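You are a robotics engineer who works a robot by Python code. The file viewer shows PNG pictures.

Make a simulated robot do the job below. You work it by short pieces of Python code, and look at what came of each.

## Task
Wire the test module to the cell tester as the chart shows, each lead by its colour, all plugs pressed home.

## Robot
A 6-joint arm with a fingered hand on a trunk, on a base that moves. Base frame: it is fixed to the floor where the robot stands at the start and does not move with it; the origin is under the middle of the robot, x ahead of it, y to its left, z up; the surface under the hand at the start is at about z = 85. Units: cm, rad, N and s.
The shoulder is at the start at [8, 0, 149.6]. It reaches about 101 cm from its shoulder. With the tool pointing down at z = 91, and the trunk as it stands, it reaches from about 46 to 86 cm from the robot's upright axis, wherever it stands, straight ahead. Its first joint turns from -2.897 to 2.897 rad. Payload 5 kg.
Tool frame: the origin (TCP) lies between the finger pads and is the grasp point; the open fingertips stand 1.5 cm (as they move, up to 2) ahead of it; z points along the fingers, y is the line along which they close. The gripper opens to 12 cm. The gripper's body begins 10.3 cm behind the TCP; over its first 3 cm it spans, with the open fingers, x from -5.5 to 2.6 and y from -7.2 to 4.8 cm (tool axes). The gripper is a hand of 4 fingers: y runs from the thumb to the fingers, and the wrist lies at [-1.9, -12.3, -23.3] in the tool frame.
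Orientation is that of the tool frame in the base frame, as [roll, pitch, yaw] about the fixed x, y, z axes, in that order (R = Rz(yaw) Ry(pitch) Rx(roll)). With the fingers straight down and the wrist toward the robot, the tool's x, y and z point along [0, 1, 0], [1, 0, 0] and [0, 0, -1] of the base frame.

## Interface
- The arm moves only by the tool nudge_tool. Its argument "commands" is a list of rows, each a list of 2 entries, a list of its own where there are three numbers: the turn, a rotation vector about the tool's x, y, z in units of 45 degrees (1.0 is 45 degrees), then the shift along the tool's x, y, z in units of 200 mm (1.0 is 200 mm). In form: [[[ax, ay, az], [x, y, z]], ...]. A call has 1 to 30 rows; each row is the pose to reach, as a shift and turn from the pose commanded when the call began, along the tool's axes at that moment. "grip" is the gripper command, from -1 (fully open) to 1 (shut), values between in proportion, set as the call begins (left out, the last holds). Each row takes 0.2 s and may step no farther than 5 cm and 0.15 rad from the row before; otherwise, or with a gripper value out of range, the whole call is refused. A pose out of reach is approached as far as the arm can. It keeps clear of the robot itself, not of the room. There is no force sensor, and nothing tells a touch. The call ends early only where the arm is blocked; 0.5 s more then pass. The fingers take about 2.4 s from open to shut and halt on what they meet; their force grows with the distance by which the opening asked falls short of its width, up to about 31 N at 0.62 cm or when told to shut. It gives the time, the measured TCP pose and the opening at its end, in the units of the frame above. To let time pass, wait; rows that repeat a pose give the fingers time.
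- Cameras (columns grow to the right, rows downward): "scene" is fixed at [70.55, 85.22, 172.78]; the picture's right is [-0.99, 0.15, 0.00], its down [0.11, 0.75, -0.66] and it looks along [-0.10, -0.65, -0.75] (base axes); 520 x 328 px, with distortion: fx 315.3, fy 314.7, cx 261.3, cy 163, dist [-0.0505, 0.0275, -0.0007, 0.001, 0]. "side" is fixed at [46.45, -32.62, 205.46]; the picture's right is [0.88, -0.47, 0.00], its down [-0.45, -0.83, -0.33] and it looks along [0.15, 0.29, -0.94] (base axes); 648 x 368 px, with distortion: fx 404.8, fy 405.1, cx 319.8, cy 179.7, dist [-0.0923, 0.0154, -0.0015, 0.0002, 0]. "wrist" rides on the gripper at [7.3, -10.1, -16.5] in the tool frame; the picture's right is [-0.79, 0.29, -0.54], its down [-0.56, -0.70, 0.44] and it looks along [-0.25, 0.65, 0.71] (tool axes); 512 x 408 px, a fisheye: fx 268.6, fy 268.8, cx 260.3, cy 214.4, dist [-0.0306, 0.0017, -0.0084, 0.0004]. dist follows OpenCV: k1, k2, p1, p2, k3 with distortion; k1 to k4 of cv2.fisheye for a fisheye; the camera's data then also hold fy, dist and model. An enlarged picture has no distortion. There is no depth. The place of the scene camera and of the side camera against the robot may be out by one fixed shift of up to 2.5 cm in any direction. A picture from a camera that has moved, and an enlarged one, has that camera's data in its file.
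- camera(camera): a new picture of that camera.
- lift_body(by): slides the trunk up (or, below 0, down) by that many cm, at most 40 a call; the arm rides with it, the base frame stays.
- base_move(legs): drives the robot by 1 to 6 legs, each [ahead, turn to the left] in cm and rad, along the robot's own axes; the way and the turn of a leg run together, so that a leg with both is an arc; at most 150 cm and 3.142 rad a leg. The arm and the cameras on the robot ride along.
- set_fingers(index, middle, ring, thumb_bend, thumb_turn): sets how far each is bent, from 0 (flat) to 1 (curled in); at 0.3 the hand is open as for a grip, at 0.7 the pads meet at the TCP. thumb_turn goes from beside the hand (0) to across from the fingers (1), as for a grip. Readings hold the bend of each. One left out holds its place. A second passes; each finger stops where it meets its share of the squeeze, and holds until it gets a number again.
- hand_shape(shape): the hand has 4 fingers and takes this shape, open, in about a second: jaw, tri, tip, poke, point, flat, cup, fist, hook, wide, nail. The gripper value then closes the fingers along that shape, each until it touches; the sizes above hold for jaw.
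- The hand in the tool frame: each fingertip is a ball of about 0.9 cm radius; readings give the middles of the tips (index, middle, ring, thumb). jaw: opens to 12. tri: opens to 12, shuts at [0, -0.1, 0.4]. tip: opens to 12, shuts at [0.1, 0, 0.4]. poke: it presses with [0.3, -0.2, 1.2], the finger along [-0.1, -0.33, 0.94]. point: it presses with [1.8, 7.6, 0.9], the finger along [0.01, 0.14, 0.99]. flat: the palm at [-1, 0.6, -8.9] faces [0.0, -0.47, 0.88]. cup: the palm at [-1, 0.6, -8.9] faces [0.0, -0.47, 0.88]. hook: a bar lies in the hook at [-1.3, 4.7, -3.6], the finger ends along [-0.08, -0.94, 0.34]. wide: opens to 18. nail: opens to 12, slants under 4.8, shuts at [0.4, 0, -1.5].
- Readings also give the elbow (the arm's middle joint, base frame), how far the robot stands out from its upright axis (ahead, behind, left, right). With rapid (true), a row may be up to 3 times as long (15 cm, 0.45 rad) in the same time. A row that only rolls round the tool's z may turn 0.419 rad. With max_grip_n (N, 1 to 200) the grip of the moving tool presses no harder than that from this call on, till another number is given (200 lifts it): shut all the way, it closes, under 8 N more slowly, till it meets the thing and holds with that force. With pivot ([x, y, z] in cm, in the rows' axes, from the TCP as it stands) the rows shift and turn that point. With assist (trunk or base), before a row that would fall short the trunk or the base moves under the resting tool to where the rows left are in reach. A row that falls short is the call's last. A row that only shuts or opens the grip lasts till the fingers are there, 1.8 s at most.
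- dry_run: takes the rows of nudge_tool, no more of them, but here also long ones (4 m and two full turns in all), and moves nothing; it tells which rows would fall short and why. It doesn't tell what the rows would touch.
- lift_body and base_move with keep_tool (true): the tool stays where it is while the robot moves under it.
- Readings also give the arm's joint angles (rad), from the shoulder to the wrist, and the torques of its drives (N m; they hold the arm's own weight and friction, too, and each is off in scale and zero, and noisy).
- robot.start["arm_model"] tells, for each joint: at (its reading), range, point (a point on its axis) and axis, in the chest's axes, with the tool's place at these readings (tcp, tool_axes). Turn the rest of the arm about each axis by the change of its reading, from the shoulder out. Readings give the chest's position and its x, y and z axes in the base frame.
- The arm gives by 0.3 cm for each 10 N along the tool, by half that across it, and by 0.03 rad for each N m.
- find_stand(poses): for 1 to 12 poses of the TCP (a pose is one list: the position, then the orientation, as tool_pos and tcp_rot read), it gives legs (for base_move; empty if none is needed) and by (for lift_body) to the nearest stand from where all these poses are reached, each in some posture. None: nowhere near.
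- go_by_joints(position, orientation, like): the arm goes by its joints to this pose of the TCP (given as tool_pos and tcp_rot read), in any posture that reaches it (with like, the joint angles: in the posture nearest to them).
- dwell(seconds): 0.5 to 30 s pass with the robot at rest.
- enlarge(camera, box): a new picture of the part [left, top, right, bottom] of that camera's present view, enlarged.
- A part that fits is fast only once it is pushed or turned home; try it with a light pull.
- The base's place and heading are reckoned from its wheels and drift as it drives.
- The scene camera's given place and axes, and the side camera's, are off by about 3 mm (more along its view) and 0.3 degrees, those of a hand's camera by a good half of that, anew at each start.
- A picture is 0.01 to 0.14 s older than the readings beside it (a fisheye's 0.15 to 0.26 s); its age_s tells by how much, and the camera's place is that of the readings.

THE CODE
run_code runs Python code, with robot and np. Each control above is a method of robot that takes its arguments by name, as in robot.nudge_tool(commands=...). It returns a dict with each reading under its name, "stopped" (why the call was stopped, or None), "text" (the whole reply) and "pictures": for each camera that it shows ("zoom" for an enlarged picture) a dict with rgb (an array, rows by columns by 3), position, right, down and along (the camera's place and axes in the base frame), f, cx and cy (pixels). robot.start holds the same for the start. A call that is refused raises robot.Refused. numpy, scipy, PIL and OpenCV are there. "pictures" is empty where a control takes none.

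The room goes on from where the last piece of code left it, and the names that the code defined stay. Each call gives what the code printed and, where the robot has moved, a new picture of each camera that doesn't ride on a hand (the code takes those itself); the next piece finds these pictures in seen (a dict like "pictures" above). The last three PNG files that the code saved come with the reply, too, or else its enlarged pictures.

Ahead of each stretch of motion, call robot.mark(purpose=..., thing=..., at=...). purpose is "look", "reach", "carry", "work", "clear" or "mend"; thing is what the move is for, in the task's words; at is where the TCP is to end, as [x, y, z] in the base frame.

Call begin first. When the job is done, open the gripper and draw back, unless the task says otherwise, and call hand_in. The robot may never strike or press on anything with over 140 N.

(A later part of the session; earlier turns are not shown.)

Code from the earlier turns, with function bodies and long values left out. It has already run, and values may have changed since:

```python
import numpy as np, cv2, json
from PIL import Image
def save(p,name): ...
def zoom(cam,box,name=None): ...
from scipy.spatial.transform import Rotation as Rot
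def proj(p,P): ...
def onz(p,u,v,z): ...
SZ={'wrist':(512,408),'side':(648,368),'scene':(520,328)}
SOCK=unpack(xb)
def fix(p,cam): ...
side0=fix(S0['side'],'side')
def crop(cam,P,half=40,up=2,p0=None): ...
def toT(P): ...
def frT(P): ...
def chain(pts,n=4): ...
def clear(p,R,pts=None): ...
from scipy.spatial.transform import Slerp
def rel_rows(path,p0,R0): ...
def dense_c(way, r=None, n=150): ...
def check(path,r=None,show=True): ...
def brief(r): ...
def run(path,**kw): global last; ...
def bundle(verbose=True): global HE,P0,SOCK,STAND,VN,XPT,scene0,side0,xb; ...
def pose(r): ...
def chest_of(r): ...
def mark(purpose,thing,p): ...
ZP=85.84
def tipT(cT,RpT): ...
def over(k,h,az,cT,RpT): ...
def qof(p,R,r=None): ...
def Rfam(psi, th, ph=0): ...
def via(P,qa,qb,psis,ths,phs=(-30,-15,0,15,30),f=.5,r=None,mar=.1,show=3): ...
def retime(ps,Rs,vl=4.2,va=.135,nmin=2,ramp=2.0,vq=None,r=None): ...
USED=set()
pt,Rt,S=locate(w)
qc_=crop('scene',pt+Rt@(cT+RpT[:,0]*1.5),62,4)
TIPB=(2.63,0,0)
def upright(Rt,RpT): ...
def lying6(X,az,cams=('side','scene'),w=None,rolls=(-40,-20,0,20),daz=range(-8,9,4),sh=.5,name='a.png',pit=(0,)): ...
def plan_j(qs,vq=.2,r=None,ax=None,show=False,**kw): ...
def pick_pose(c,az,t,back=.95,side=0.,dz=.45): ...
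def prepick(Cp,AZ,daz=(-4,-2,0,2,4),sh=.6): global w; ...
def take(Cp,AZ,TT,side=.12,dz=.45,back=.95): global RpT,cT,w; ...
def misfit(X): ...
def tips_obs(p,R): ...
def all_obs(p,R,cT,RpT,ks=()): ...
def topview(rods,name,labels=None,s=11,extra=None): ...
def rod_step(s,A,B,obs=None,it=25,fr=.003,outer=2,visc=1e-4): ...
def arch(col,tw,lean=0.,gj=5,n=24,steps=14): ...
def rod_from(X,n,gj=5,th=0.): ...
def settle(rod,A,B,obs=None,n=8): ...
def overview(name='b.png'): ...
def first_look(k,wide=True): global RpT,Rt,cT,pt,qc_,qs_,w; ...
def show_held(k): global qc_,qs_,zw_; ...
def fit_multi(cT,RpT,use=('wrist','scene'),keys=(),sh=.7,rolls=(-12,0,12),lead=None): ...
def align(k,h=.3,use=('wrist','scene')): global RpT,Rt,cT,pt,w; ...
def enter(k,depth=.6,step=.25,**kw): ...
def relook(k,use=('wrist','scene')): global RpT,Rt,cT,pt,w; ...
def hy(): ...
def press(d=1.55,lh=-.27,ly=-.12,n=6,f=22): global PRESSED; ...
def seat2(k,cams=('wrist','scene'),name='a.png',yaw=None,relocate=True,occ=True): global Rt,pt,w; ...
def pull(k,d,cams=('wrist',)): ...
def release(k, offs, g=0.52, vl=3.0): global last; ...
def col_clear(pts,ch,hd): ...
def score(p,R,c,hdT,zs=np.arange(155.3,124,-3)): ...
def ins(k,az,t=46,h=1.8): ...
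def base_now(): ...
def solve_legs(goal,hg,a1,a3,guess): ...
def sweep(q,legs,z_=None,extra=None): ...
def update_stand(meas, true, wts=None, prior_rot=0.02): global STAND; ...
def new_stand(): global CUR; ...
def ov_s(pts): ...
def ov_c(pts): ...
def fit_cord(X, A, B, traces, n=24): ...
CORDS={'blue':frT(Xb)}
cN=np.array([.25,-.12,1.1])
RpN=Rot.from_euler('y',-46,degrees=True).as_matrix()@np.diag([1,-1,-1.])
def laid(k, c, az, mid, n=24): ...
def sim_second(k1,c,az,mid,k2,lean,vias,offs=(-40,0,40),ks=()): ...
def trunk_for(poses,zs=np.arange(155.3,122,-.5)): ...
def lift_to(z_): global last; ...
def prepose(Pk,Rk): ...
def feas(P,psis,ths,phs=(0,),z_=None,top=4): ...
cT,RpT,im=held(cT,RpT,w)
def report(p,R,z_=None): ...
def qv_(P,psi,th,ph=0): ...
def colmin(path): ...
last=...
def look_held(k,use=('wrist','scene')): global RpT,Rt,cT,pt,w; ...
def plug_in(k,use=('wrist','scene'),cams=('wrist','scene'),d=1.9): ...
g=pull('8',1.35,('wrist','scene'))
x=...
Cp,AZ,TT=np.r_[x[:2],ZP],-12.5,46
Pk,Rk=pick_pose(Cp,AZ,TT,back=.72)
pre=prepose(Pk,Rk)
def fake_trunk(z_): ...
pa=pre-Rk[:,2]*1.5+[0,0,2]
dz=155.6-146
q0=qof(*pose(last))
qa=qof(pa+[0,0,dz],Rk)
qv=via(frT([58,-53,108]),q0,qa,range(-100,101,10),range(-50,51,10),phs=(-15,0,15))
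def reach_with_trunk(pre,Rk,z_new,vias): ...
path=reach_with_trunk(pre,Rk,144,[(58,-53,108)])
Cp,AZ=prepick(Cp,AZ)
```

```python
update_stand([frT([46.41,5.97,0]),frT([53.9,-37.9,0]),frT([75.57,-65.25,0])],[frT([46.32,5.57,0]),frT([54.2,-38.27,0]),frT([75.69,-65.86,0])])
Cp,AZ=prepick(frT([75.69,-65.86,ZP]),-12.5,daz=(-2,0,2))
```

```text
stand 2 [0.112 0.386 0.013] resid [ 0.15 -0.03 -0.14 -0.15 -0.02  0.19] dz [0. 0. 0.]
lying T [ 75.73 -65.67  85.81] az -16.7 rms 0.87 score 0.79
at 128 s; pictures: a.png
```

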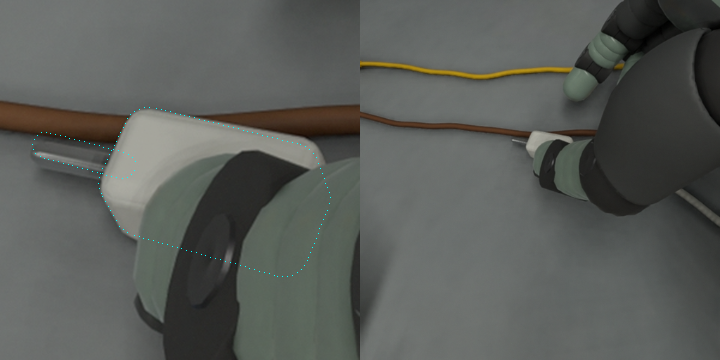

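```python
Cp,AZ=frT([75.72,-65.6,85.81]),-13.5
P1,Rk=pick_pose(Cp,AZ,TT,back=.45,side=-.2,dz=.8); P2=P1-Rk[:,1]*2.2
mark('work','free white plug, slid clear of the brown cord',P2)
path=retime(*dense_c([(P1+[0,0,.5],Rk),(P1-Rk[:,1]*.35,Rk),(P2,Rk)]),vl=.9,ramp=1.5); run(path,grip=.6)
Cp,AZ=prepick(Cp-Rk[:,1]*1.8,AZ,daz=range(-12,13,3),sh=.8)
q=crop('side',Cp,80,3); save(q,'b.png')
```

```text
t 129.9 T [ 75.61 -63.05  86.54] gap 2.25 tips [0.12, 2.01, 0.49] [0.01, -2.27, 0.48] q [-0.902, 0.52, 0.0, 0.89, -0.738, -0.625, 1.972] stopped None
  err [-0.23  0.11 -0.07] [ 0.003 -0.001  0.008]
lying T [ 75.95 -63.65  85.73] az -3.4 rms 0.51 score 0.68
at 130 s; pictures: scene, side, a.png, b.png
```

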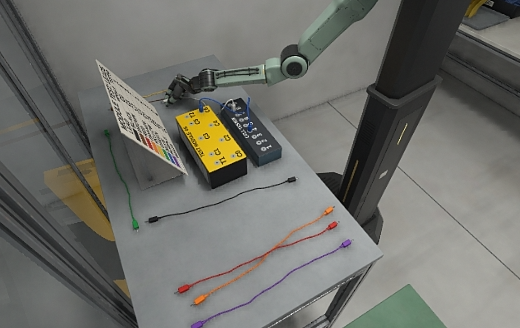

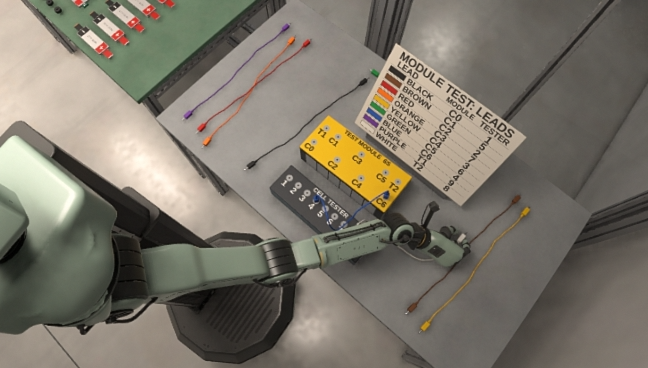

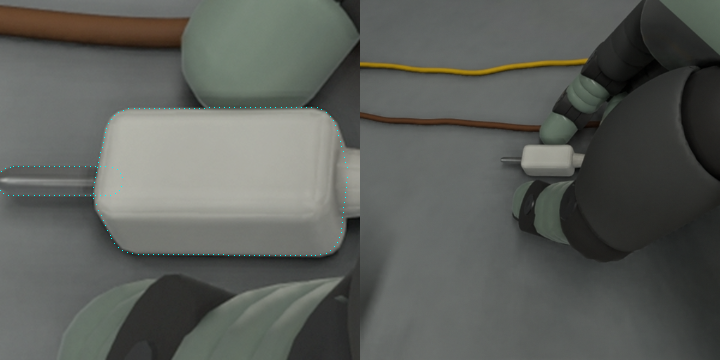

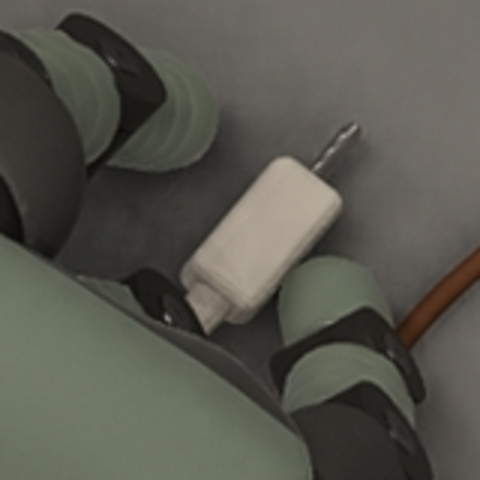

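```python
mark('reach','free plug of the white lead',Cp+[0,0,.4])
take(Cp,AZ,TT,side=-.05,dz=.42,back=.68)
```

```text
t 130.8 T [ 75.44 -63.63  86.42] gap 2.25 tips [0.12, 2.01, 0.49] [0.22, -2.16, 0.44] q [-0.831, 0.504, 0.0, 0.913, -0.466, -0.494, 1.609] stopped None
  err [ 0.16 -0.07  0.27] [ 0.    -0.002 -0.005]
t 131.5 T [ 75.43 -63.64  86.42] gap 0.73 tips [0.22, 1.43, 0.61] [0.18, -1.54, 0.37] q [-0.829, 0.503, 0.0, 0.911, -0.463, -0.49, 1.607] stopped None
held c [ 0.04 -0.09  0.8 ] pitch 47.8 yaw -2.3 roll -0.2 rms 0.33 score 0.63
at 131 s; pictures: scene, side, a.png
```

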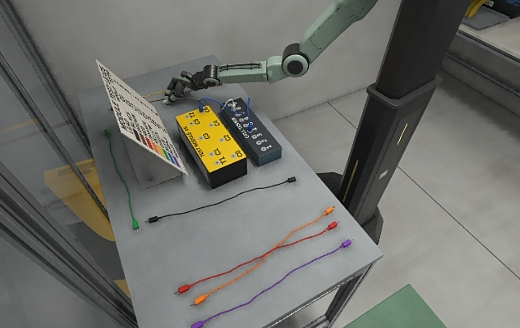

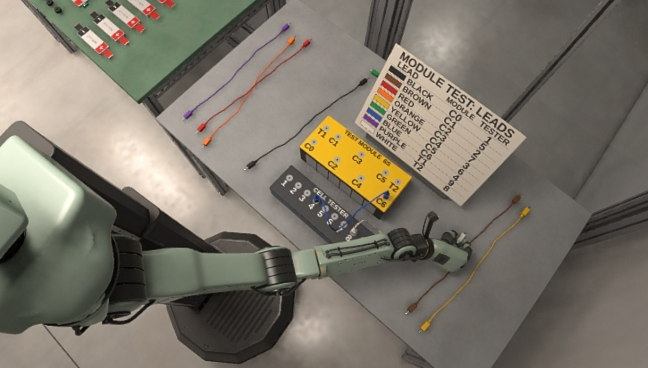

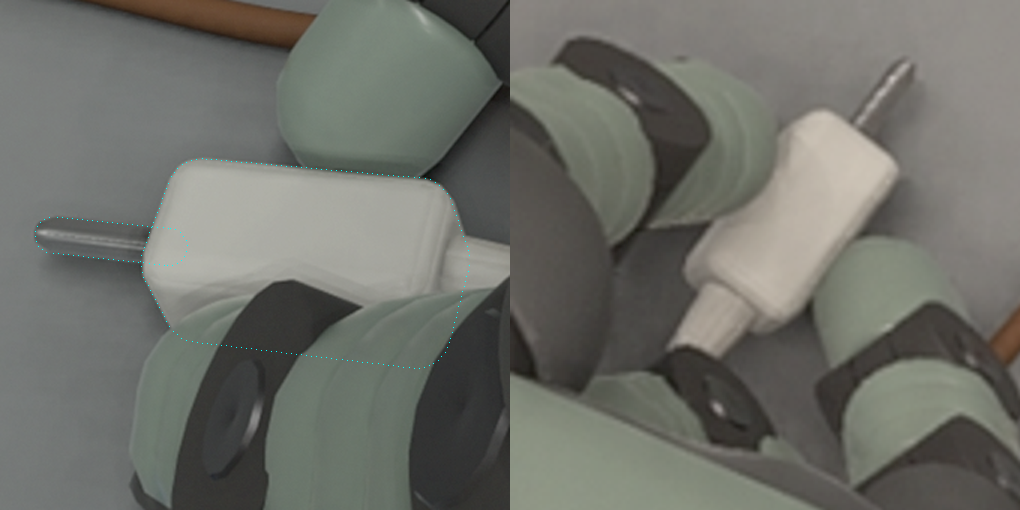

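```python
def tip_occl(r=None):
    p_,R_=pose(r or last); T=np.array((r or last)['fingertips'])
    parts=[(np.array([T[3],T[3]+[0,-.5,-2.2]]),1.12),(np.array([T[3]+[0,-.5,-2.2],[.3,-3.5,-6]]),1.4),(np.array([[.3,-3.5,-6],[.5,-4,-10]]),2.1),(np.array([T[0],T[0]+[0,1,-1.8]]),.95),
           (np.array([T[0]+[0,1,-1.8],[.4,3.5,-4.2]]),1.1),(np.array([[-1.25,.2,-3.6],[-1.3,3.8,-3.8]]),1.1),(np.array([[-3.45,-.1,-5],[-3.6,3.4,-5]]),1.05)]
    return [(C@R_.T+p_,r_) for C,r_ in parts]
def carry_plan(k,lean,vias,h=1.6,lift=(-1.5,0,4),app=(0,-2,4.5),psis=range(-120,131,10)):
    pe,Re=over(k,h,lean,cT,RpT); p_,R_=pose(last); q1=qof(p_+frT(lift),R_); q2=qof(pe+frT(app),Re); qs=[q1]
    for i,P in enumerate(vias): qs.append(via(frT(P),qs[-1],q2,psis,range(-50,51,10),phs=(-15,0,15),show=1,f=1/(len(vias)-i+1)))
    path=plan_j(qs+[q2,qof(pe,Re)],show=True,ax=RpT[:,0]); print('col',colmin(path)); print(report(*over(k,-1.4,lean,cT,RpT))); return path,pe
del CORDS['white']
path,pe=carry_plan('T2',100,[(74,-53,104)],lift=(-1,1,4),app=(0,-3,4.5))
if check(path,show=False)>.05 and colmin(path)>1.5:
    mark('carry','white lead to T2',pe); run(path,grip=1,max_grip_n=15); look_held('T2',('wrist','side')); overview()
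```

```text
via 6.2 psi -50 th 10 ph -15 m 0.81 [-0.95  0.44  0.    1.65 -0.21 -1.2   0.45]
rows 22 joint margin 0.76 at 18 max dq 0.17 {'table': 1.5, 'mod': 4.6, 'tes': 7.5, 'chart': 7.7, 'arm': 7.3} q end [-1.26  0.28  0.    1.76 -0.32 -1.12 -0.6 ]
  cord blue [6, 6, 7, 8, 9, 9, 9, 9, 9, 9, 9, 9, 9, 9, 9, 9, 9, 9, 7, 5, 3, 3]
   [ 75.2 -63.5  87.1] [ 1.   -0.03 -0.02] z [ 0.72 -0.05 -0.69]
   [ 74.8 -61.1  96.6] [ 0.99  0.07 -0.14] z [ 0.64 -0.03 -0.77]
   [ 74.1 -56.2 101.3] [ 0.87  0.29 -0.41] z [ 0.43 -0.01 -0.9 ]
   [ 74.1 -52.7 104.3] [ 0.68  0.39 -0.62] z [ 0.28 -0.11 -0.95]
   [ 74.1 -50.4 105.9] [ 0.46  0.36 -0.81] z [ 0.18 -0.29 -0.94]
   [ 74.  -47.8 106.5] [ 0.23  0.22 -0.95] z [ 0.13 -0.49 -0.86]
   [ 74.1 -43.1 105.3] [ 0.03  0.02 -1.  ] z [ 0.14 -0.65 -0.75]
   [ 74.  -38.2  99.8] [ 0. -0. -1.] z [ 0.15 -0.66 -0.74]
   [ 74.  -38.2  99.8] [ 0. -0. -1.] z [ 0.15 -0.66 -0.74]
col 8.5
q [-1.26  0.26  0.    1.7  -0.34 -1.04 -0.57] m 0.87 col 8.4 {'table': 11.3, 'mod': 1.6, 'tes': 11.3, 'chart': 8.3, 'arm': 13.5}{'blue': 2.1}
t 136.4 T [ 74.04 -38.33  99.48] gap 1.0 tips [0.16, 1.28, 0.45] [0.17, -1.54, 0.29] q [-1.264, 0.279, 0.0, 1.751, -0.326, -1.115, -0.6] stopped None
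  err [ 0.03 -0.15 -0.32] [-0.005  0.004 -0.002]
locate dT [ 0.24 -0.02  0.08] [-0.001 -0.002  0.004] {'C2': 0.027, 'C3': 0.006, 'C4': 0.016, 'C5': 0.002, 'T2': 0.003}
refit c [ 0.05 -0.18  0.85] moved [ 0.01 -0.09  0.06] pitch 47.4 yaw -1.8 rms 0.49 score 0.92
multi c [ 0.05 -0.2   0.79] pitch 44.6 yaw -3.3 roll -0.8 rms 0.49 key err []
tip - socket (T) [ 0.06 -0.07  1.35] axis [-0.03   0.046 -0.998]
model: wrist tip [167. 228.] side back [790. 204.] scene tip ball [1270.  317.]
at 136 s; pictures: scene, side, a.png, b.png
```

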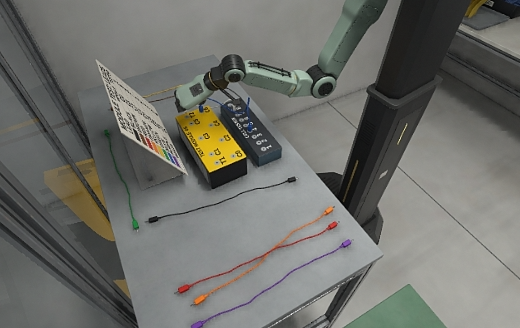

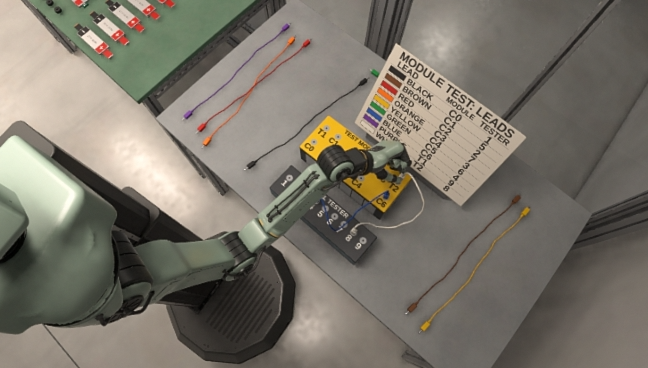

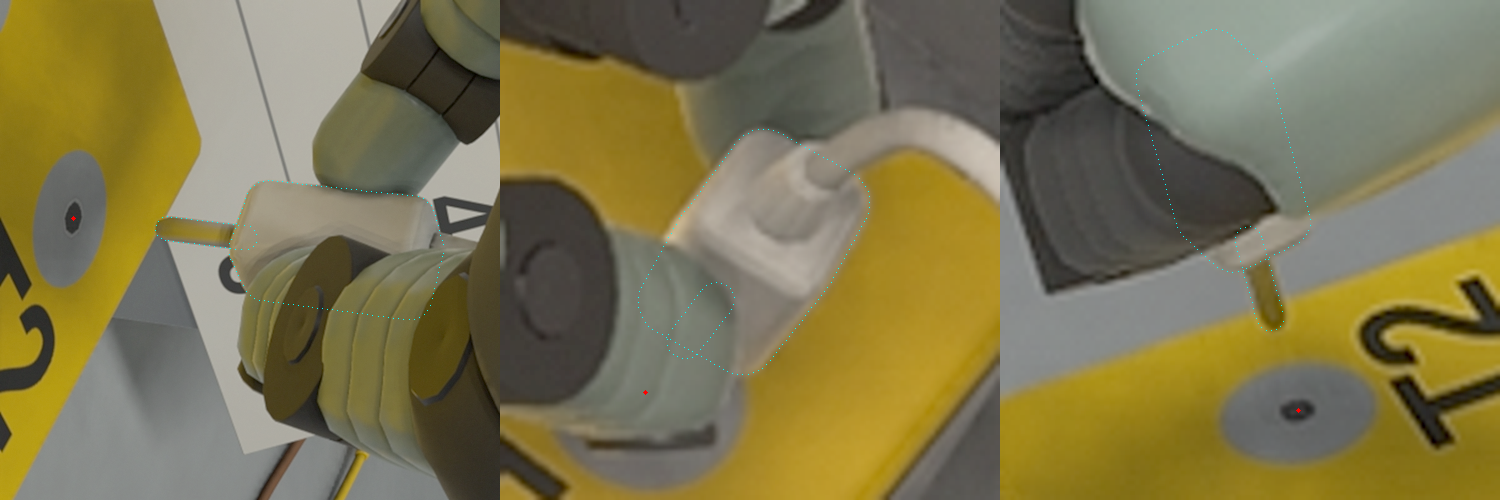

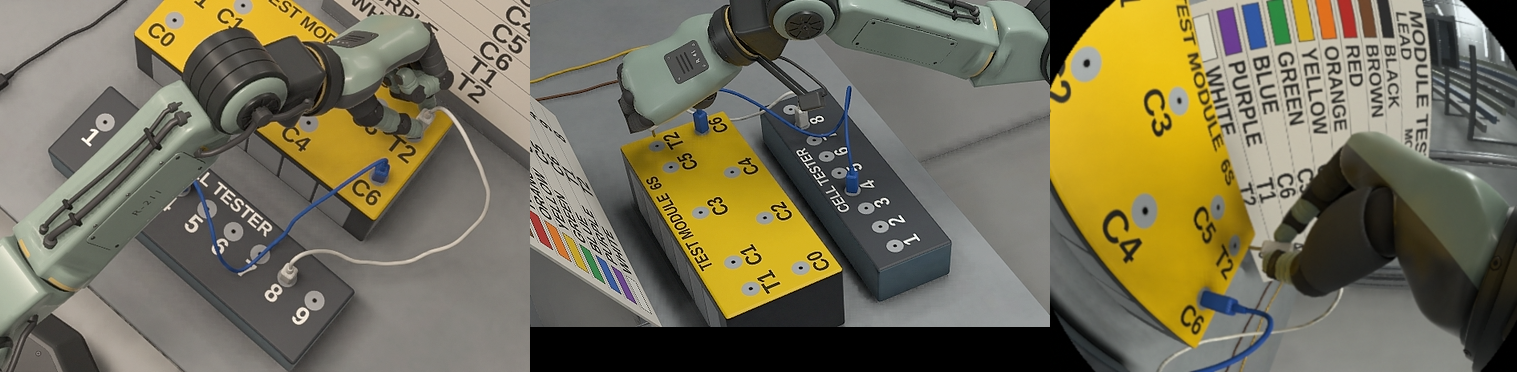

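```python
def aligned(k,tol=.22):
    e=pt+Rt@tipT(cT,RpT)-SOCK[k]; return np.linalg.norm(e[:2])<tol and .1<e[2]<.7
align('T2',.35,('wrist','side')); Image.open('a.png').save('b.png')
if aligned('T2'): g=plug_in('T2',('wrist','side'),('wrist',))
```

```text
t 137.1 T [ 73.88 -37.89  98.34] gap 0.93 tips [0.16, 1.28, 0.45] [0.3, -1.55, 0.3] q [-1.285, 0.246, 0.0, 1.737, -0.387, -1.04, -0.564] stopped None
  tq [0.62, 18.17, -0.71, 10.79, -0.24, 1.69, 0.21]
locate dT [ 0.25 -0.17  0.19] [-0.002  0.002  0.001] {'C3': 0.008, 'C4': 0.01, 'C5': 0.006, 'T2': 0.002}
multi c [ 0.1  -0.17  0.87] pitch 45.5 yaw 0.1 roll 3.0 rms 0.54 key err []
tip - socket (T) [0.22 0.05 0.26] axis [ 0.059 -0.001 -0.998]
model: wrist tip [169. 221.] side back [777. 214.] scene tip ball [1268.  318.]
at 137 s; pictures: scene, side, a.png, b.png
```

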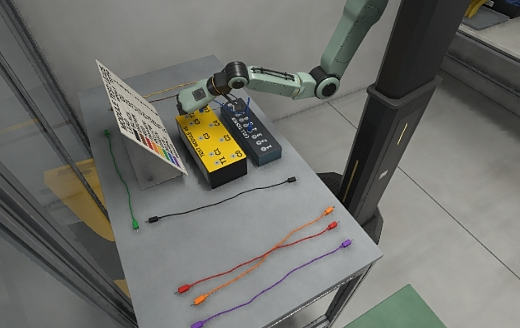

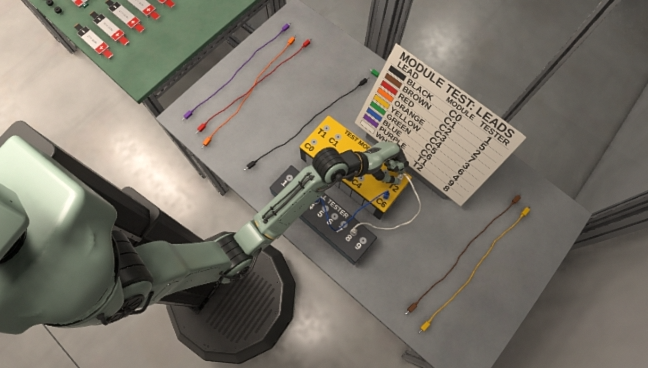

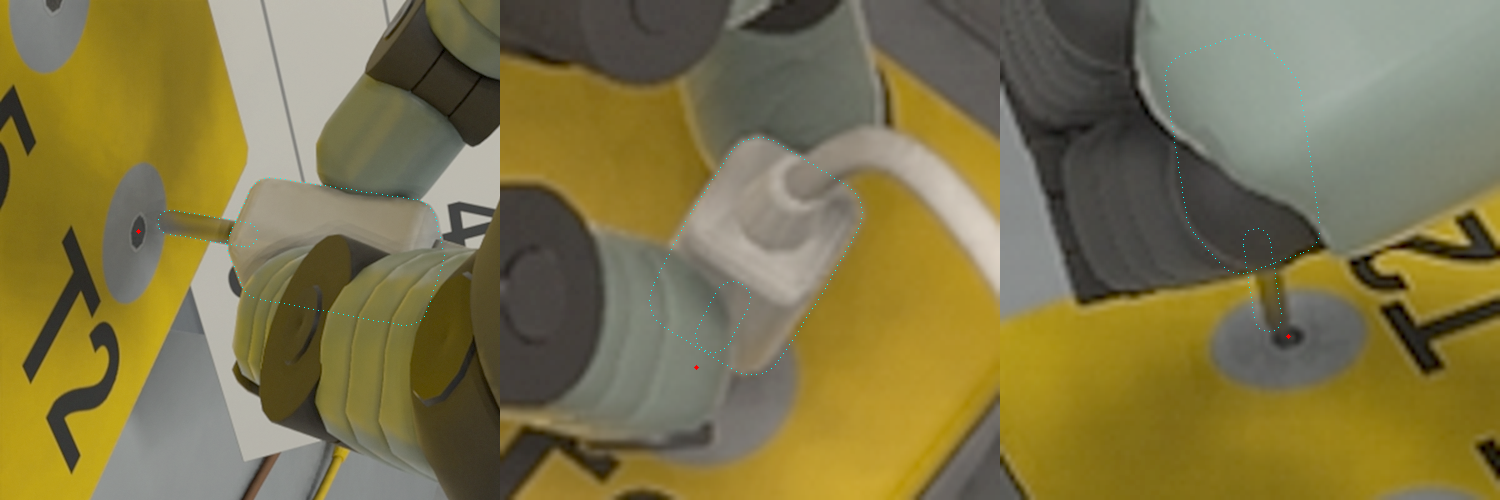

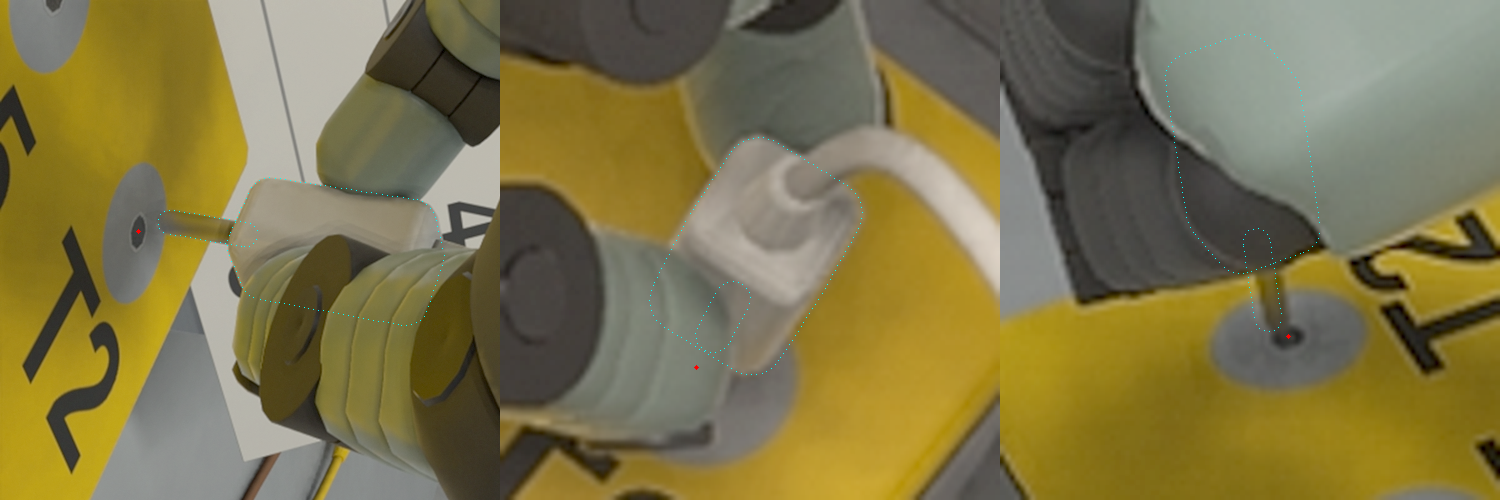

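```python
cT,RpT=fit_multi(cT,RpT,('wrist','side'),keys=[(qc_,(274,315),TIPB,.008)],rolls=(0,))
print(toT(pt+Rt@tipT(cT,RpT)-SOCK['T2']),toT(Rt@RpT[:,0]))
def enter(k,depth=.6,step=.25,**kw):
    global last
    tT=tipT(cT,RpT); tip=pt+Rt@tT; e=SOCK[k]-tip; dz=e[2]-depth; n=max(2,int(np.ceil(abs(dz)/step))); R1=upright(Rt,RpT); p1=pt+np.r_[e[:2],0]+Rt@tT-R1@tT
    ang=Rot.from_matrix(R1@Rt.T).magnitude(); first=[(p1,R1)]
    if ang>.02 or np.linalg.norm(e[:2])>.1: first=[((p1+pt)/2,Slerp([0,1],Rot.from_matrix([Rt,R1]))(.5).as_matrix()),(p1,R1),(p1,R1)]
    mark('work','plug into '+k,SOCK[k]+[0,0,2]); last=robot.nudge_tool(commands=rel_rows(first+[(p1+[0,0,dz*(i+1)/n],R1) for i in range(n)],pt,Rt),**kw); brief(last); USED.add(k)
g=plug_in('T2',('wrist','side'),('wrist',))
```

```text
multi c [ 0.1  -0.19  0.82] pitch 45.0 yaw -0.5 roll 2.2 rms 0.68 key err [0.025]
[0.158 0.103 0.292] [ 0.045  0.006 -0.999]
t 139.2 T [ 73.93 -38.    97.56] gap 1.07 tips [0.16, 1.28, 0.45] [0.24, -1.47, 0.22] q [-1.292, 0.257, 0.0, 1.707, -0.401, -1.056, -0.578] stopped None
locate dT [ 0.17 -0.11  0.21] [-0.001  0.001  0.002] {'C2': 0.017, 'C3': 0.044, 'C4': 0.031, 'C5': 0.005}
multi c [ 0.08 -0.21  0.75] pitch 45.4 yaw -0.7 roll 4.2 rms 0.60 key err []
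tip - socket (T) [-0.05  0.02 -0.4 ] axis [ 0.005 -0.018 -1.   ]
model: wrist tip [168. 224.] side back [779. 207.] scene tip ball [1271.  316.]
t 140.8 T [ 73.84 -38.07  96.41] gap 1.02 tips [0.16, 1.28, 0.45] [0.11, -1.42, 0.27] q [-1.288, 0.248, 0.0, 1.677, -0.41, -1.009, -0.559] stopped None
  tq [2.31, 8.09, -0.71, 2.79, 0.39, -1.24, 0.41]
seat T2 wrist gap -0.02 yaw 9 rms 0.41 score 0.97
at 141 s; pictures: scene, side, c.png, a.png
```

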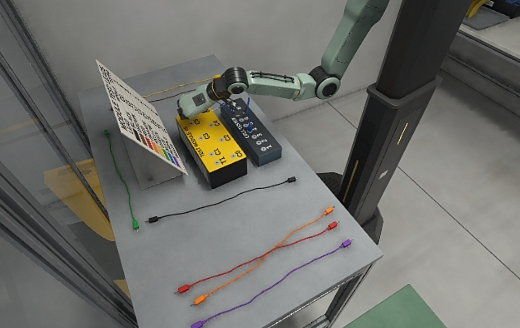

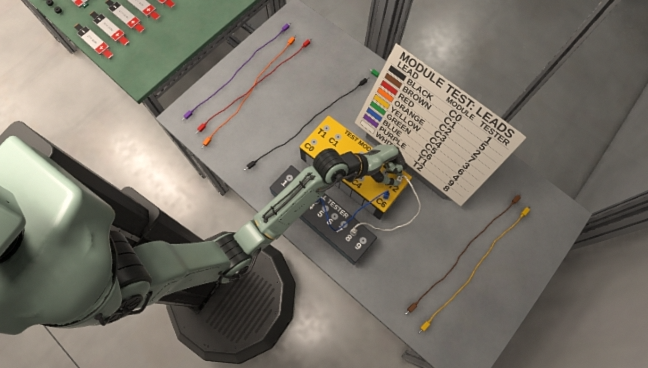

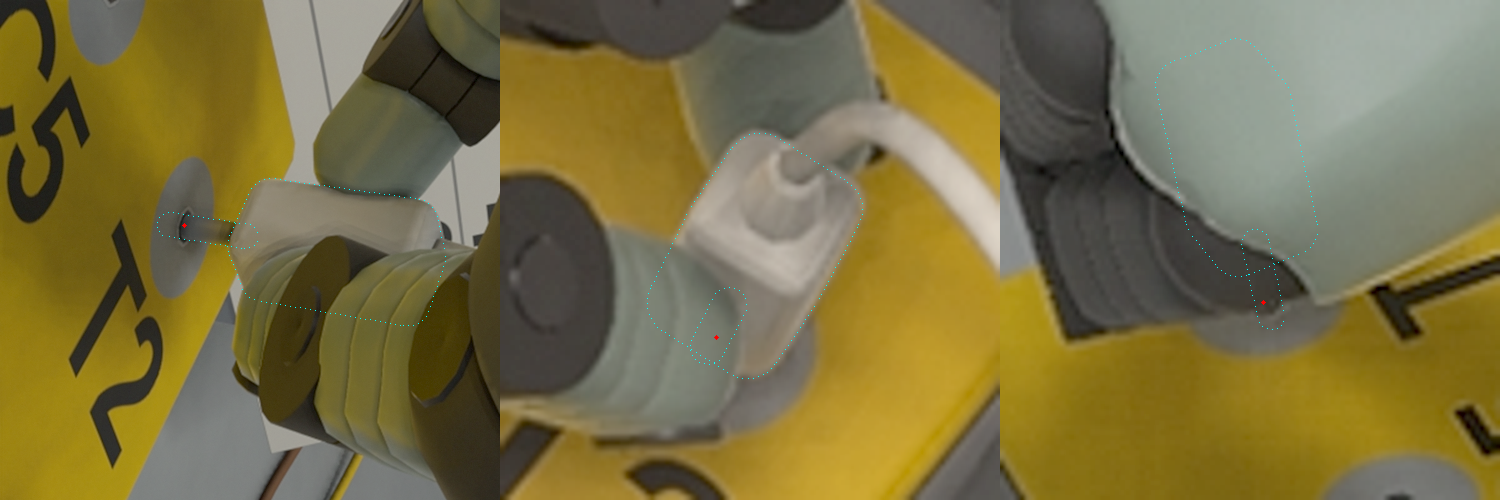

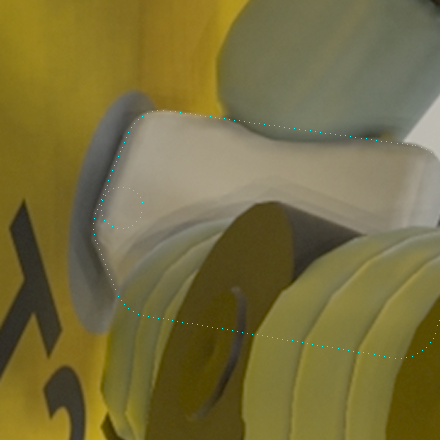

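```python
g=pull('T2',1.35)
if max(g)<.07:
    release('T2',[(-1,7,8),(-3,14,13)])
    overview()
Cg=XPT['green_l']
for t in (-8,0,8):
    Pk,Rk=pick_pose(Cg,92,t,back=.5,dz=.7); print(t,clear(Pk,Rk),[score(Pk,Rk,c,h) for c,h in (((15,-11),-10),((17,-11),-10),((19,-12),-15),((17,-12),-30))])
Pk,Rk=pick_pose(frT([102,11,ZP]),85,46,back=.7); print(clear(Pk,Rk),[score(Pk,Rk,c,h) for c,h in (((15,-11),-10),((17,-11),-10),((19,-12),-15),((17,-12),-30))])
```

```text
t 142.1 T [ 73.84 -37.97  96.77] gap 0.95 tips [0.16, 1.28, 0.45] [0.29, -1.49, 0.4] q [-1.29, 0.253, 0.0, 1.691, -0.405, -1.038, -0.571] stopped None
  tq [0.43, 19.95, -0.82, 12.68, -0.65, 1.87, 0.18]
seat T2 wrist gap -0.04 yaw 10 rms 0.37 score 0.98
rows 9 joint margin 0.50 at 8 max dq 0.08 {'table': 11.5, 'mod': 1.9, 'tes': 11.0, 'chart': 8.6, 'arm': 13.4} q end [-1.6   0.33  0.    2.01 -0.59 -1.51 -0.52]
t 145.9 T [ 70.95 -24.14 109.81] gap 2.85 tips [0.13, 2.33, 0.57] [0.0, -2.39, 0.4] q [-1.597, 0.326, 0.0, 2.009, -0.59, -1.503, -0.524] stopped None
  err [ 0.11 -0.18  0.04] [ 0.    -0.002  0.001]
-8 {'table': 1.1, 'mod': 16.2, 'tes': 34.0, 'chart': 4.0} ['125-134', '128-140', '131-143', '125-137']
0 {'table': 1.1, 'mod': 16.1, 'tes': 33.9, 'chart': 0.8} ['  ---  ', '  ---  ', '  ---  ', '  ---  ']
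8 {'table': 1.1, 'mod': 15.9, 'tes': 33.8, 'chart': -2.3} ['  ---  ', '  ---  ', '  ---  ', '  ---  ']
{'table': 0.7, 'mod': 7.9, 'tes': 27.1, 'chart': 4.4} ['131-134', '134-137', '137-140', '134-134']
at 146 s; pictures: scene, side, a.png, b.png
```

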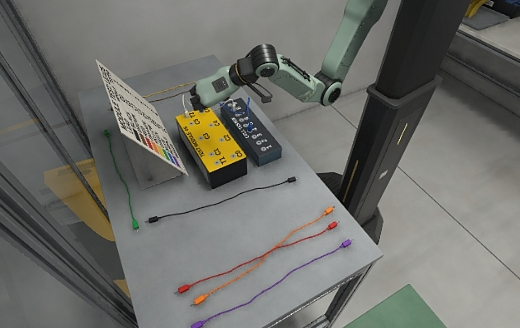

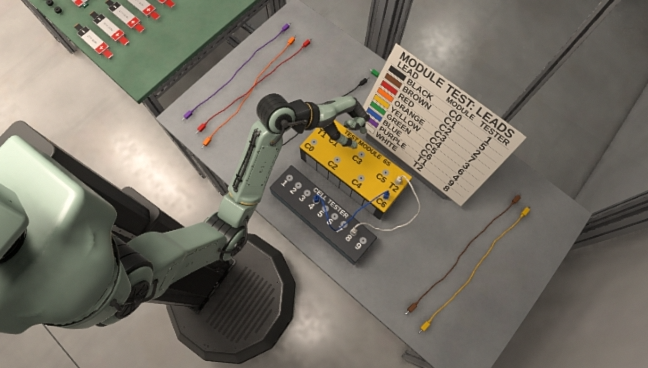

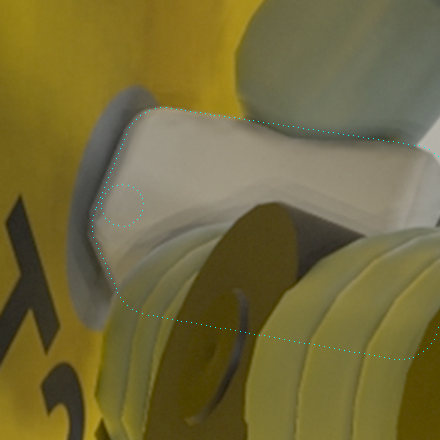

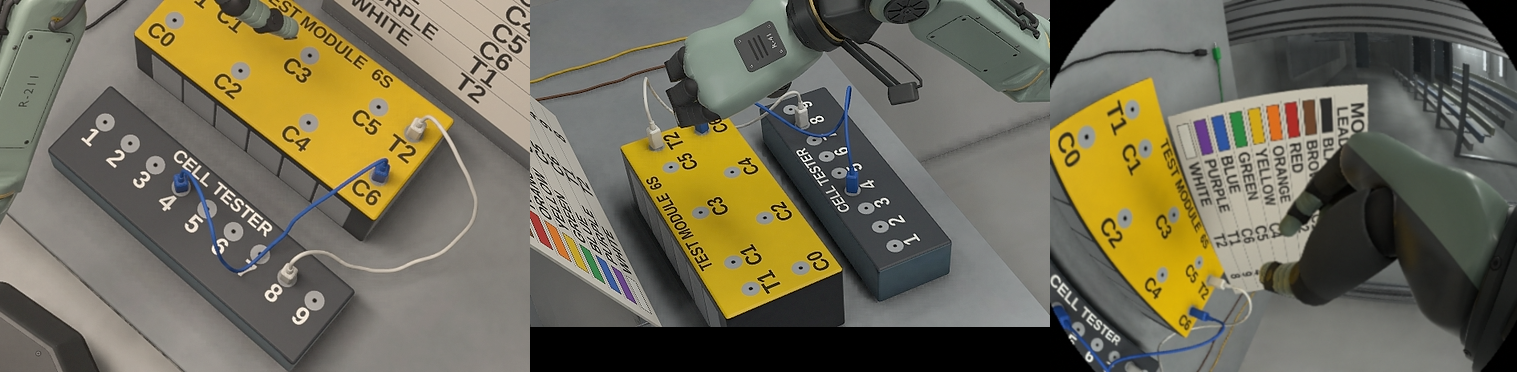

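```python
import inspect, types
names=[n for n,v in globals().items() if isinstance(v,types.FunctionType) and v.__module__ in (None,'__main__',globals().get('__name__'))]
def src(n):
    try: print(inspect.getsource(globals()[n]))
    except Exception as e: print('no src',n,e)
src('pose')
```

```text
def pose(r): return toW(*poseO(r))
at 146 s; pictures: none, as the robot has not moved
```

```python
overview()
print(last['text'][:3000])
```

```text
t: 145.9
tool_pos: [74.82, 0.6, 109.81]
tcp_rot: [3.122, 0.793, 2.076]
finger_gap: 2.85
shape: tip
bend: [0.59, 0.93, 0.95, 0.61, 1.0]
fingertips: [[0.13, 2.33, 0.57], [-1.16, -0.46, -5.62], [-3.25, -0.77, -6.6], [0.0, -2.39, 0.4]]
joint angles: [-1.597, 0.326, 0.0, 2.009, -0.59, -1.503, -0.524]
joint torques: [-0.03, 18.32, -0.64, 9.05, -0.59, 1.39, 0.23]
elbow: [32.48, -5.03, 106.91]
joints allow a turn about the tool's z of: [1.92, -0.873]
trunk travel left (down, up): [-71.9, 12.1]
robot x, y, heading: [13.77, -6.21, -1.103]
stands out: [29.6, 29.6, 62.6, 33.8]
chest position: [13.97, -6.04, 144.0]
chest axes: [[0.4502, -0.8929, 0.0], [0.8929, 0.4502, -0.0002], [0.0002, 0.0001, 1.0]]
at 146 s; pictures: b.png
```

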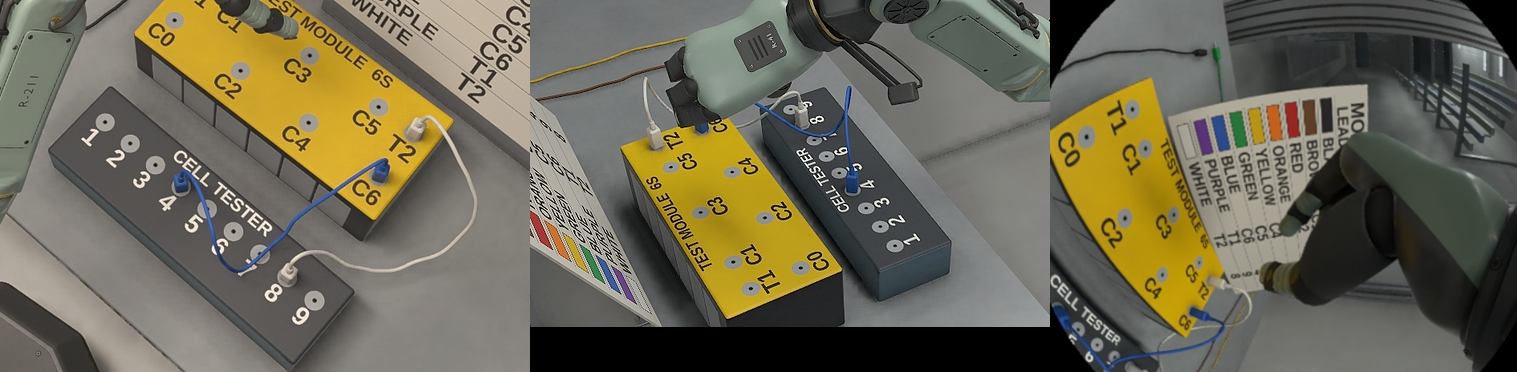

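```python
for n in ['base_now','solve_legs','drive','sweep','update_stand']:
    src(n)
def orthoT(cam,z=85.4,xr=(35,115),yr=(-95,42),s=9):
    W,H=SZ[cam]; xs=np.arange(xr[1],xr[0],-1/s); ys=np.arange(yr[1],yr[0],-1/s)
    X,Y=np.meshgrid(xs,ys,indexing='ij'); P=frT(np.c_[X.ravel(),Y.ravel(),np.full(X.size,z)])
    out=np.zeros(X.shape+(3,),np.uint8); n=3
    for i in range(n):
        for j in range(n):
            q=fix(zoom(cam,[int(max(W*i/n-6,0)),int(max(H*j/n-4,0)),int(min(W*(i+1)/n+6,W)),int(min(H*(j+1)/n+4,H))]),cam)
            uv=proj(q,P).reshape(X.shape+(2,)).astype(np.float32)
            h,w_=q['rgb'].shape[:2]; ok=(uv[...,0]>0)&(uv[...,0]<w_-1)&(uv[...,1]>0)&(uv[...,1]<h-1)
            m=cv2.remap(q['rgb'],uv[...,0],uv[...,1],cv2.INTER_LINEAR); out[ok]=m[ok]
    out=(255*(out/255.)**.8).astype(np.uint8)
    for x in range(int(np.ceil(xr[0]/10)*10),int(xr[1]),10):
        r=int((xr[1]-x)*s); cv2.putText(out,str(x),(2,r+4),0,.4,(255,255,0),1)
        for y in range(int(np.ceil(yr[0]/10)*10),int(yr[1]),10): cv2.circle(out,(int((yr[1]-y)*s),r),1,(0,255,255),-1)
    for y in range(int(np.ceil(yr[0]/10)*10),int(yr[1]),10):
        c=int((yr[1]-y)*s); cv2.putText(out,str(y),(c-8,12),0,.4,(255,255,0),1)
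    return out
Image.fromarray(orthoT('side')).save('a.png'); Image.fromarray(orthoT('scene')).save('b.png')
```

```text
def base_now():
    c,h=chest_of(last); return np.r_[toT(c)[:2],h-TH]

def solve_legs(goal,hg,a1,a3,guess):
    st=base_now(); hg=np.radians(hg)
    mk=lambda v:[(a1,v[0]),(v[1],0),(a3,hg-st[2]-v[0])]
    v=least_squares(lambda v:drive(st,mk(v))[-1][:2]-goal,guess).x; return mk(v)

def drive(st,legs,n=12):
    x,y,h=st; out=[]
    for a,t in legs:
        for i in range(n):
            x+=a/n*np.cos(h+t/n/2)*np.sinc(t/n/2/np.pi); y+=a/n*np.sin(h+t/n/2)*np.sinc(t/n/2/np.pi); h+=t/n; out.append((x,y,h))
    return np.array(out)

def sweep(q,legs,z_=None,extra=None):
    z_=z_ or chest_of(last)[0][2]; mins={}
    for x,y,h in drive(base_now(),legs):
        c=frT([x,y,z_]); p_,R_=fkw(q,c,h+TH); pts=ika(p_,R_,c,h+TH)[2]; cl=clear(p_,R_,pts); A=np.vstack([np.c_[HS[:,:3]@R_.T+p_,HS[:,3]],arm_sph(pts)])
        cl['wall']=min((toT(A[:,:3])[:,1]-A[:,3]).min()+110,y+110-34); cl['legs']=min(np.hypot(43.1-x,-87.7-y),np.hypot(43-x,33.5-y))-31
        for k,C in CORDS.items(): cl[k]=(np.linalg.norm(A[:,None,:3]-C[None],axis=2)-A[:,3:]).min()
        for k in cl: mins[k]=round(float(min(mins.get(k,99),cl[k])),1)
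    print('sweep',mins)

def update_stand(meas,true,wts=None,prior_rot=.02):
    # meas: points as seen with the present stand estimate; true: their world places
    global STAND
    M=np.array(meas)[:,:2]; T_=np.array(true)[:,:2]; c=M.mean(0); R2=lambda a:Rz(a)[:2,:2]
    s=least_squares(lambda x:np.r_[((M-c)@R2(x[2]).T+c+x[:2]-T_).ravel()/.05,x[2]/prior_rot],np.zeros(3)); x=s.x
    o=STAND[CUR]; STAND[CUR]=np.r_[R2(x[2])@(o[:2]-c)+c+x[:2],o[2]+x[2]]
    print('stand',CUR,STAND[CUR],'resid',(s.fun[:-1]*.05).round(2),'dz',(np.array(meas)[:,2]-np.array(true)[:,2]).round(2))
at 146 s; pictures: a.png, b.png
```

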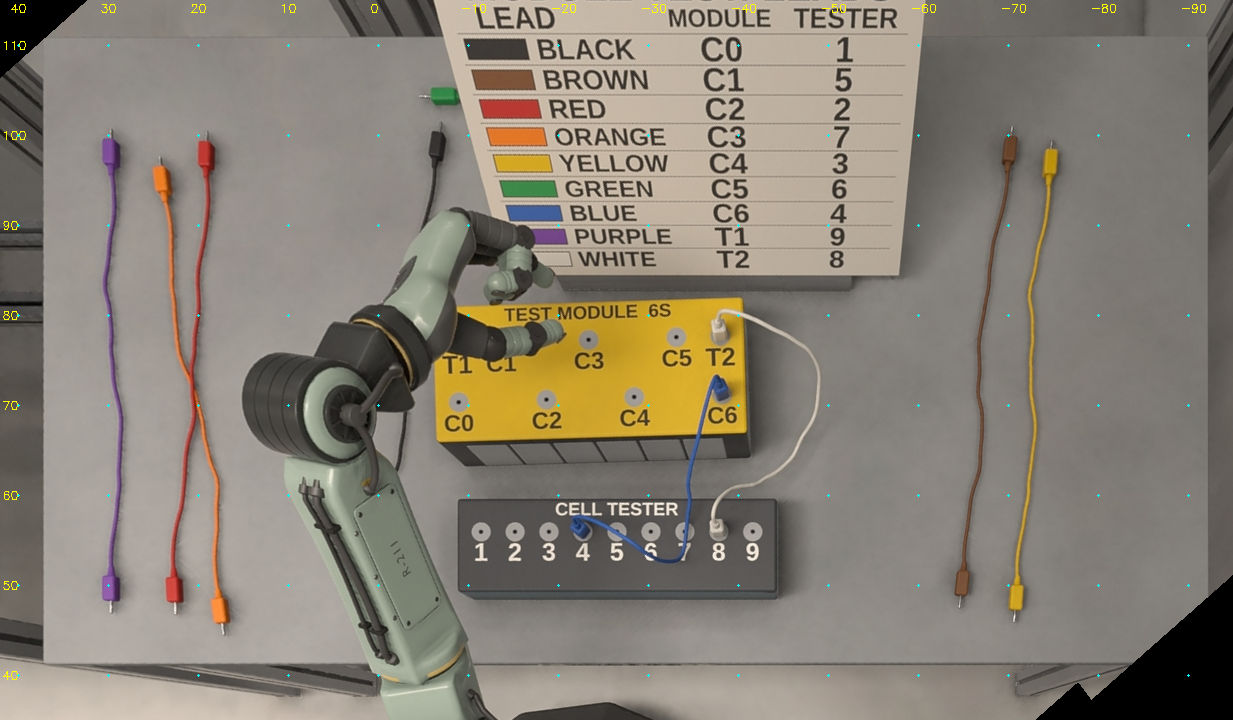

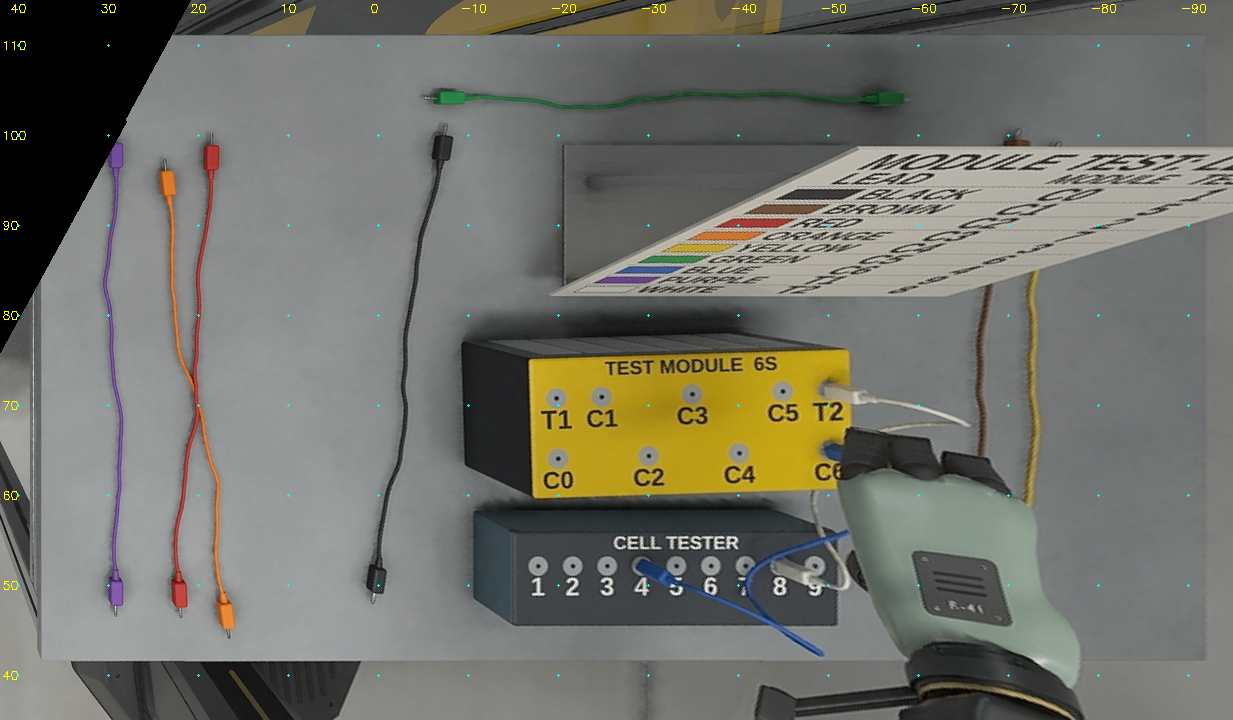

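```python
import time
print(base_now(), np.degrees(base_now()[2]))
Cg=frT([104.08,-7.55,ZP])
print('pick t=-8',clear(*pick_pose(Cg,92,-8,dz=.7)), 't=-15',clear(*pick_pose(Cg,92,-15,dz=.7)),'t=0',clear(*pick_pose(Cg,92,0,dz=.7)))
poses={'g-8':pick_pose(Cg,92,-8,dz=.7,back=.6),'g-16':pick_pose(Cg,92,-16,dz=.6,back=.6),'s-8':pick_pose(frT([103,11,ZP]),92,-8,dz=.7,back=.6),'s46':pick_pose(frT([103,11,ZP]),92,46,dz=.42,back=.7),'s46b':pick_pose(frT([101,11,ZP]),105,46,dz=.42,back=.7),'up':(frT([101,12,132]),Rfam(15,30))}
for c,h in [((17,-11),-15),((18,-11),-12),((19,-11),-10),((19,-8),0),((20,-8),0),((18,-10),-30),((20,-10),-30)]:
    print(c,h,{k:score(*v,c,h) for k,v in poses.items()})
for k,v in poses.items(): print(k,clear(*v))
```

```text
[ 11.383 -10.042  -1.445] -82.78771418595264
pick t=-8 {'table': 1.1, 'mod': 16.2, 'tes': 33.9, 'chart': 3.6} t=-15 {'table': 1.1, 'mod': 16.3, 'tes': 34.0, 'chart': 6.3} t=0 {'table': 1.1, 'mod': 16.1, 'tes': 33.9, 'chart': 0.4}
(17, -11) -15 {'g-8': '128-140', 'g-16': '128-137', 's-8': '125-131', 's46': '131-131', 's46b': '  ---  ', 'up': '125-155'}
(18, -11) -12 {'g-8': '131-143', 'g-16': '128-140', 's-8': '125-134', 's46': '131-134', 's46b': '  ---  ', 'up': '125-155'}
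(19, -11) -10 {'g-8': '131-143', 'g-16': '131-143', 's-8': '125-137', 's46': '134-137', 's46b': '  ---  ', 'up': '125-155'}
(19, -8) 0 {'g-8': '131-143', 'g-16': '131-143', 's-8': '125-140', 's46': '134-137', 's46b': '  ---  ', 'up': '125-155'}
(20, -8) 0 {'g-8': '131-146', 'g-16': '131-146', 's-8': '125-143', 's46': '134-137', 's46b': '  ---  ', 'up': '125-155'}
(18, -10) -30 {'g-8': '128-140', 'g-16': '128-137', 's-8': '125-131', 's46': '131-131', 's46b': '  ---  ', 'up': '125-155'}
(20, -10) -30 {'g-8': '131-143', 'g-16': '131-143', 's-8': '125-137', 's46': '134-134', 's46b': '  ---  ', 'up': '125-155'}
g-8 {'table': 1.1, 'mod': 16.2, 'tes': 34.0, 'chart': 3.9}
g-16 {'table': 1.0, 'mod': 16.3, 'tes': 34.0, 'chart': 7.0}
s-8 {'table': 1.1, 'mod': 24.1, 'tes': 38.8, 'chart': 22.4}
s46 {'table': 0.7, 'mod': 10.6, 'tes': 30.0, 'chart': 3.0}
s46b {'table': 0.7, 'mod': 12.9, 'tes': 32.5, 'chart': 1.9}
up {'table': 46.5, 'mod': 47.0, 'tes': 61.1, 'chart': 28.5}
at 146 s; pictures: none, as the robot has not moved
```

```python
a=robot.camera(camera='scene')['pictures']['scene']['rgb']; b=robot.camera(camera='side')['pictures']['side']['rgb']
Image.fromarray(cv2.resize((255*(a/255.)**.75).astype(np.uint8),None,fx=2.4,fy=2.4,interpolation=cv2.INTER_CUBIC)).save('a.png')
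Image.fromarray(cv2.resize((255*(b/255.)**.75).astype(np.uint8),None,fx=2,fy=2,interpolation=cv2.INTER_CUBIC)).save('b.png')
for c,h in [((22,-8),0),((25,-8),0),((28,-8),0),((22,-11),-10),((25,-11),-10),((25,-14),-25),((28,-14),-20),((25,-20),-35)]:
    print(c,h,{k:score(*v,c,h) for k,v in poses.items()})
```

```text
(22, -8) 0 {'g-8': '134-149', 'g-16': '134-149', 's-8': '125-146', 's46': '137-140', 's46b': '  ---  ', 'up': '125-155'}
(25, -8) 0 {'g-8': '137-152', 'g-16': '137-152', 's-8': '125-149', 's46': '140-146', 's46b': '  ---  ', 'up': '134-155'}
(28, -8) 0 {'g-8': '140-155', 'g-16': '137-155', 's-8': '125-155', 's46': '140-149', 's46b': '  ---  ', 'up': '143-155'}
(22, -11) -10 {'g-8': '134-149', 'g-16': '134-149', 's-8': '125-143', 's46': '137-140', 's46b': '  ---  ', 'up': '125-155'}
(25, -11) -10 {'g-8': '137-152', 'g-16': '137-152', 's-8': '125-149', 's46': '140-146', 's46b': '  ---  ', 'up': '125-155'}
(25, -14) -25 {'g-8': '137-152', 'g-16': '134-149', 's-8': '125-143', 's46': '137-143', 's46b': '  ---  ', 'up': '125-155'}
(28, -14) -20 {'g-8': '137-155', 'g-16': '137-155', 's-8': '128-149', 's46': '140-146', 's46b': '  ---  ', 'up': '134-155'}
(25, -20) -35 {'g-8': '134-149', 'g-16': '134-146', 's-8': '125-134', 's46': '137-140', 's46b': '  ---  ', 'up': '125-155'}
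at 146 s; pictures: a.png, b.png
```

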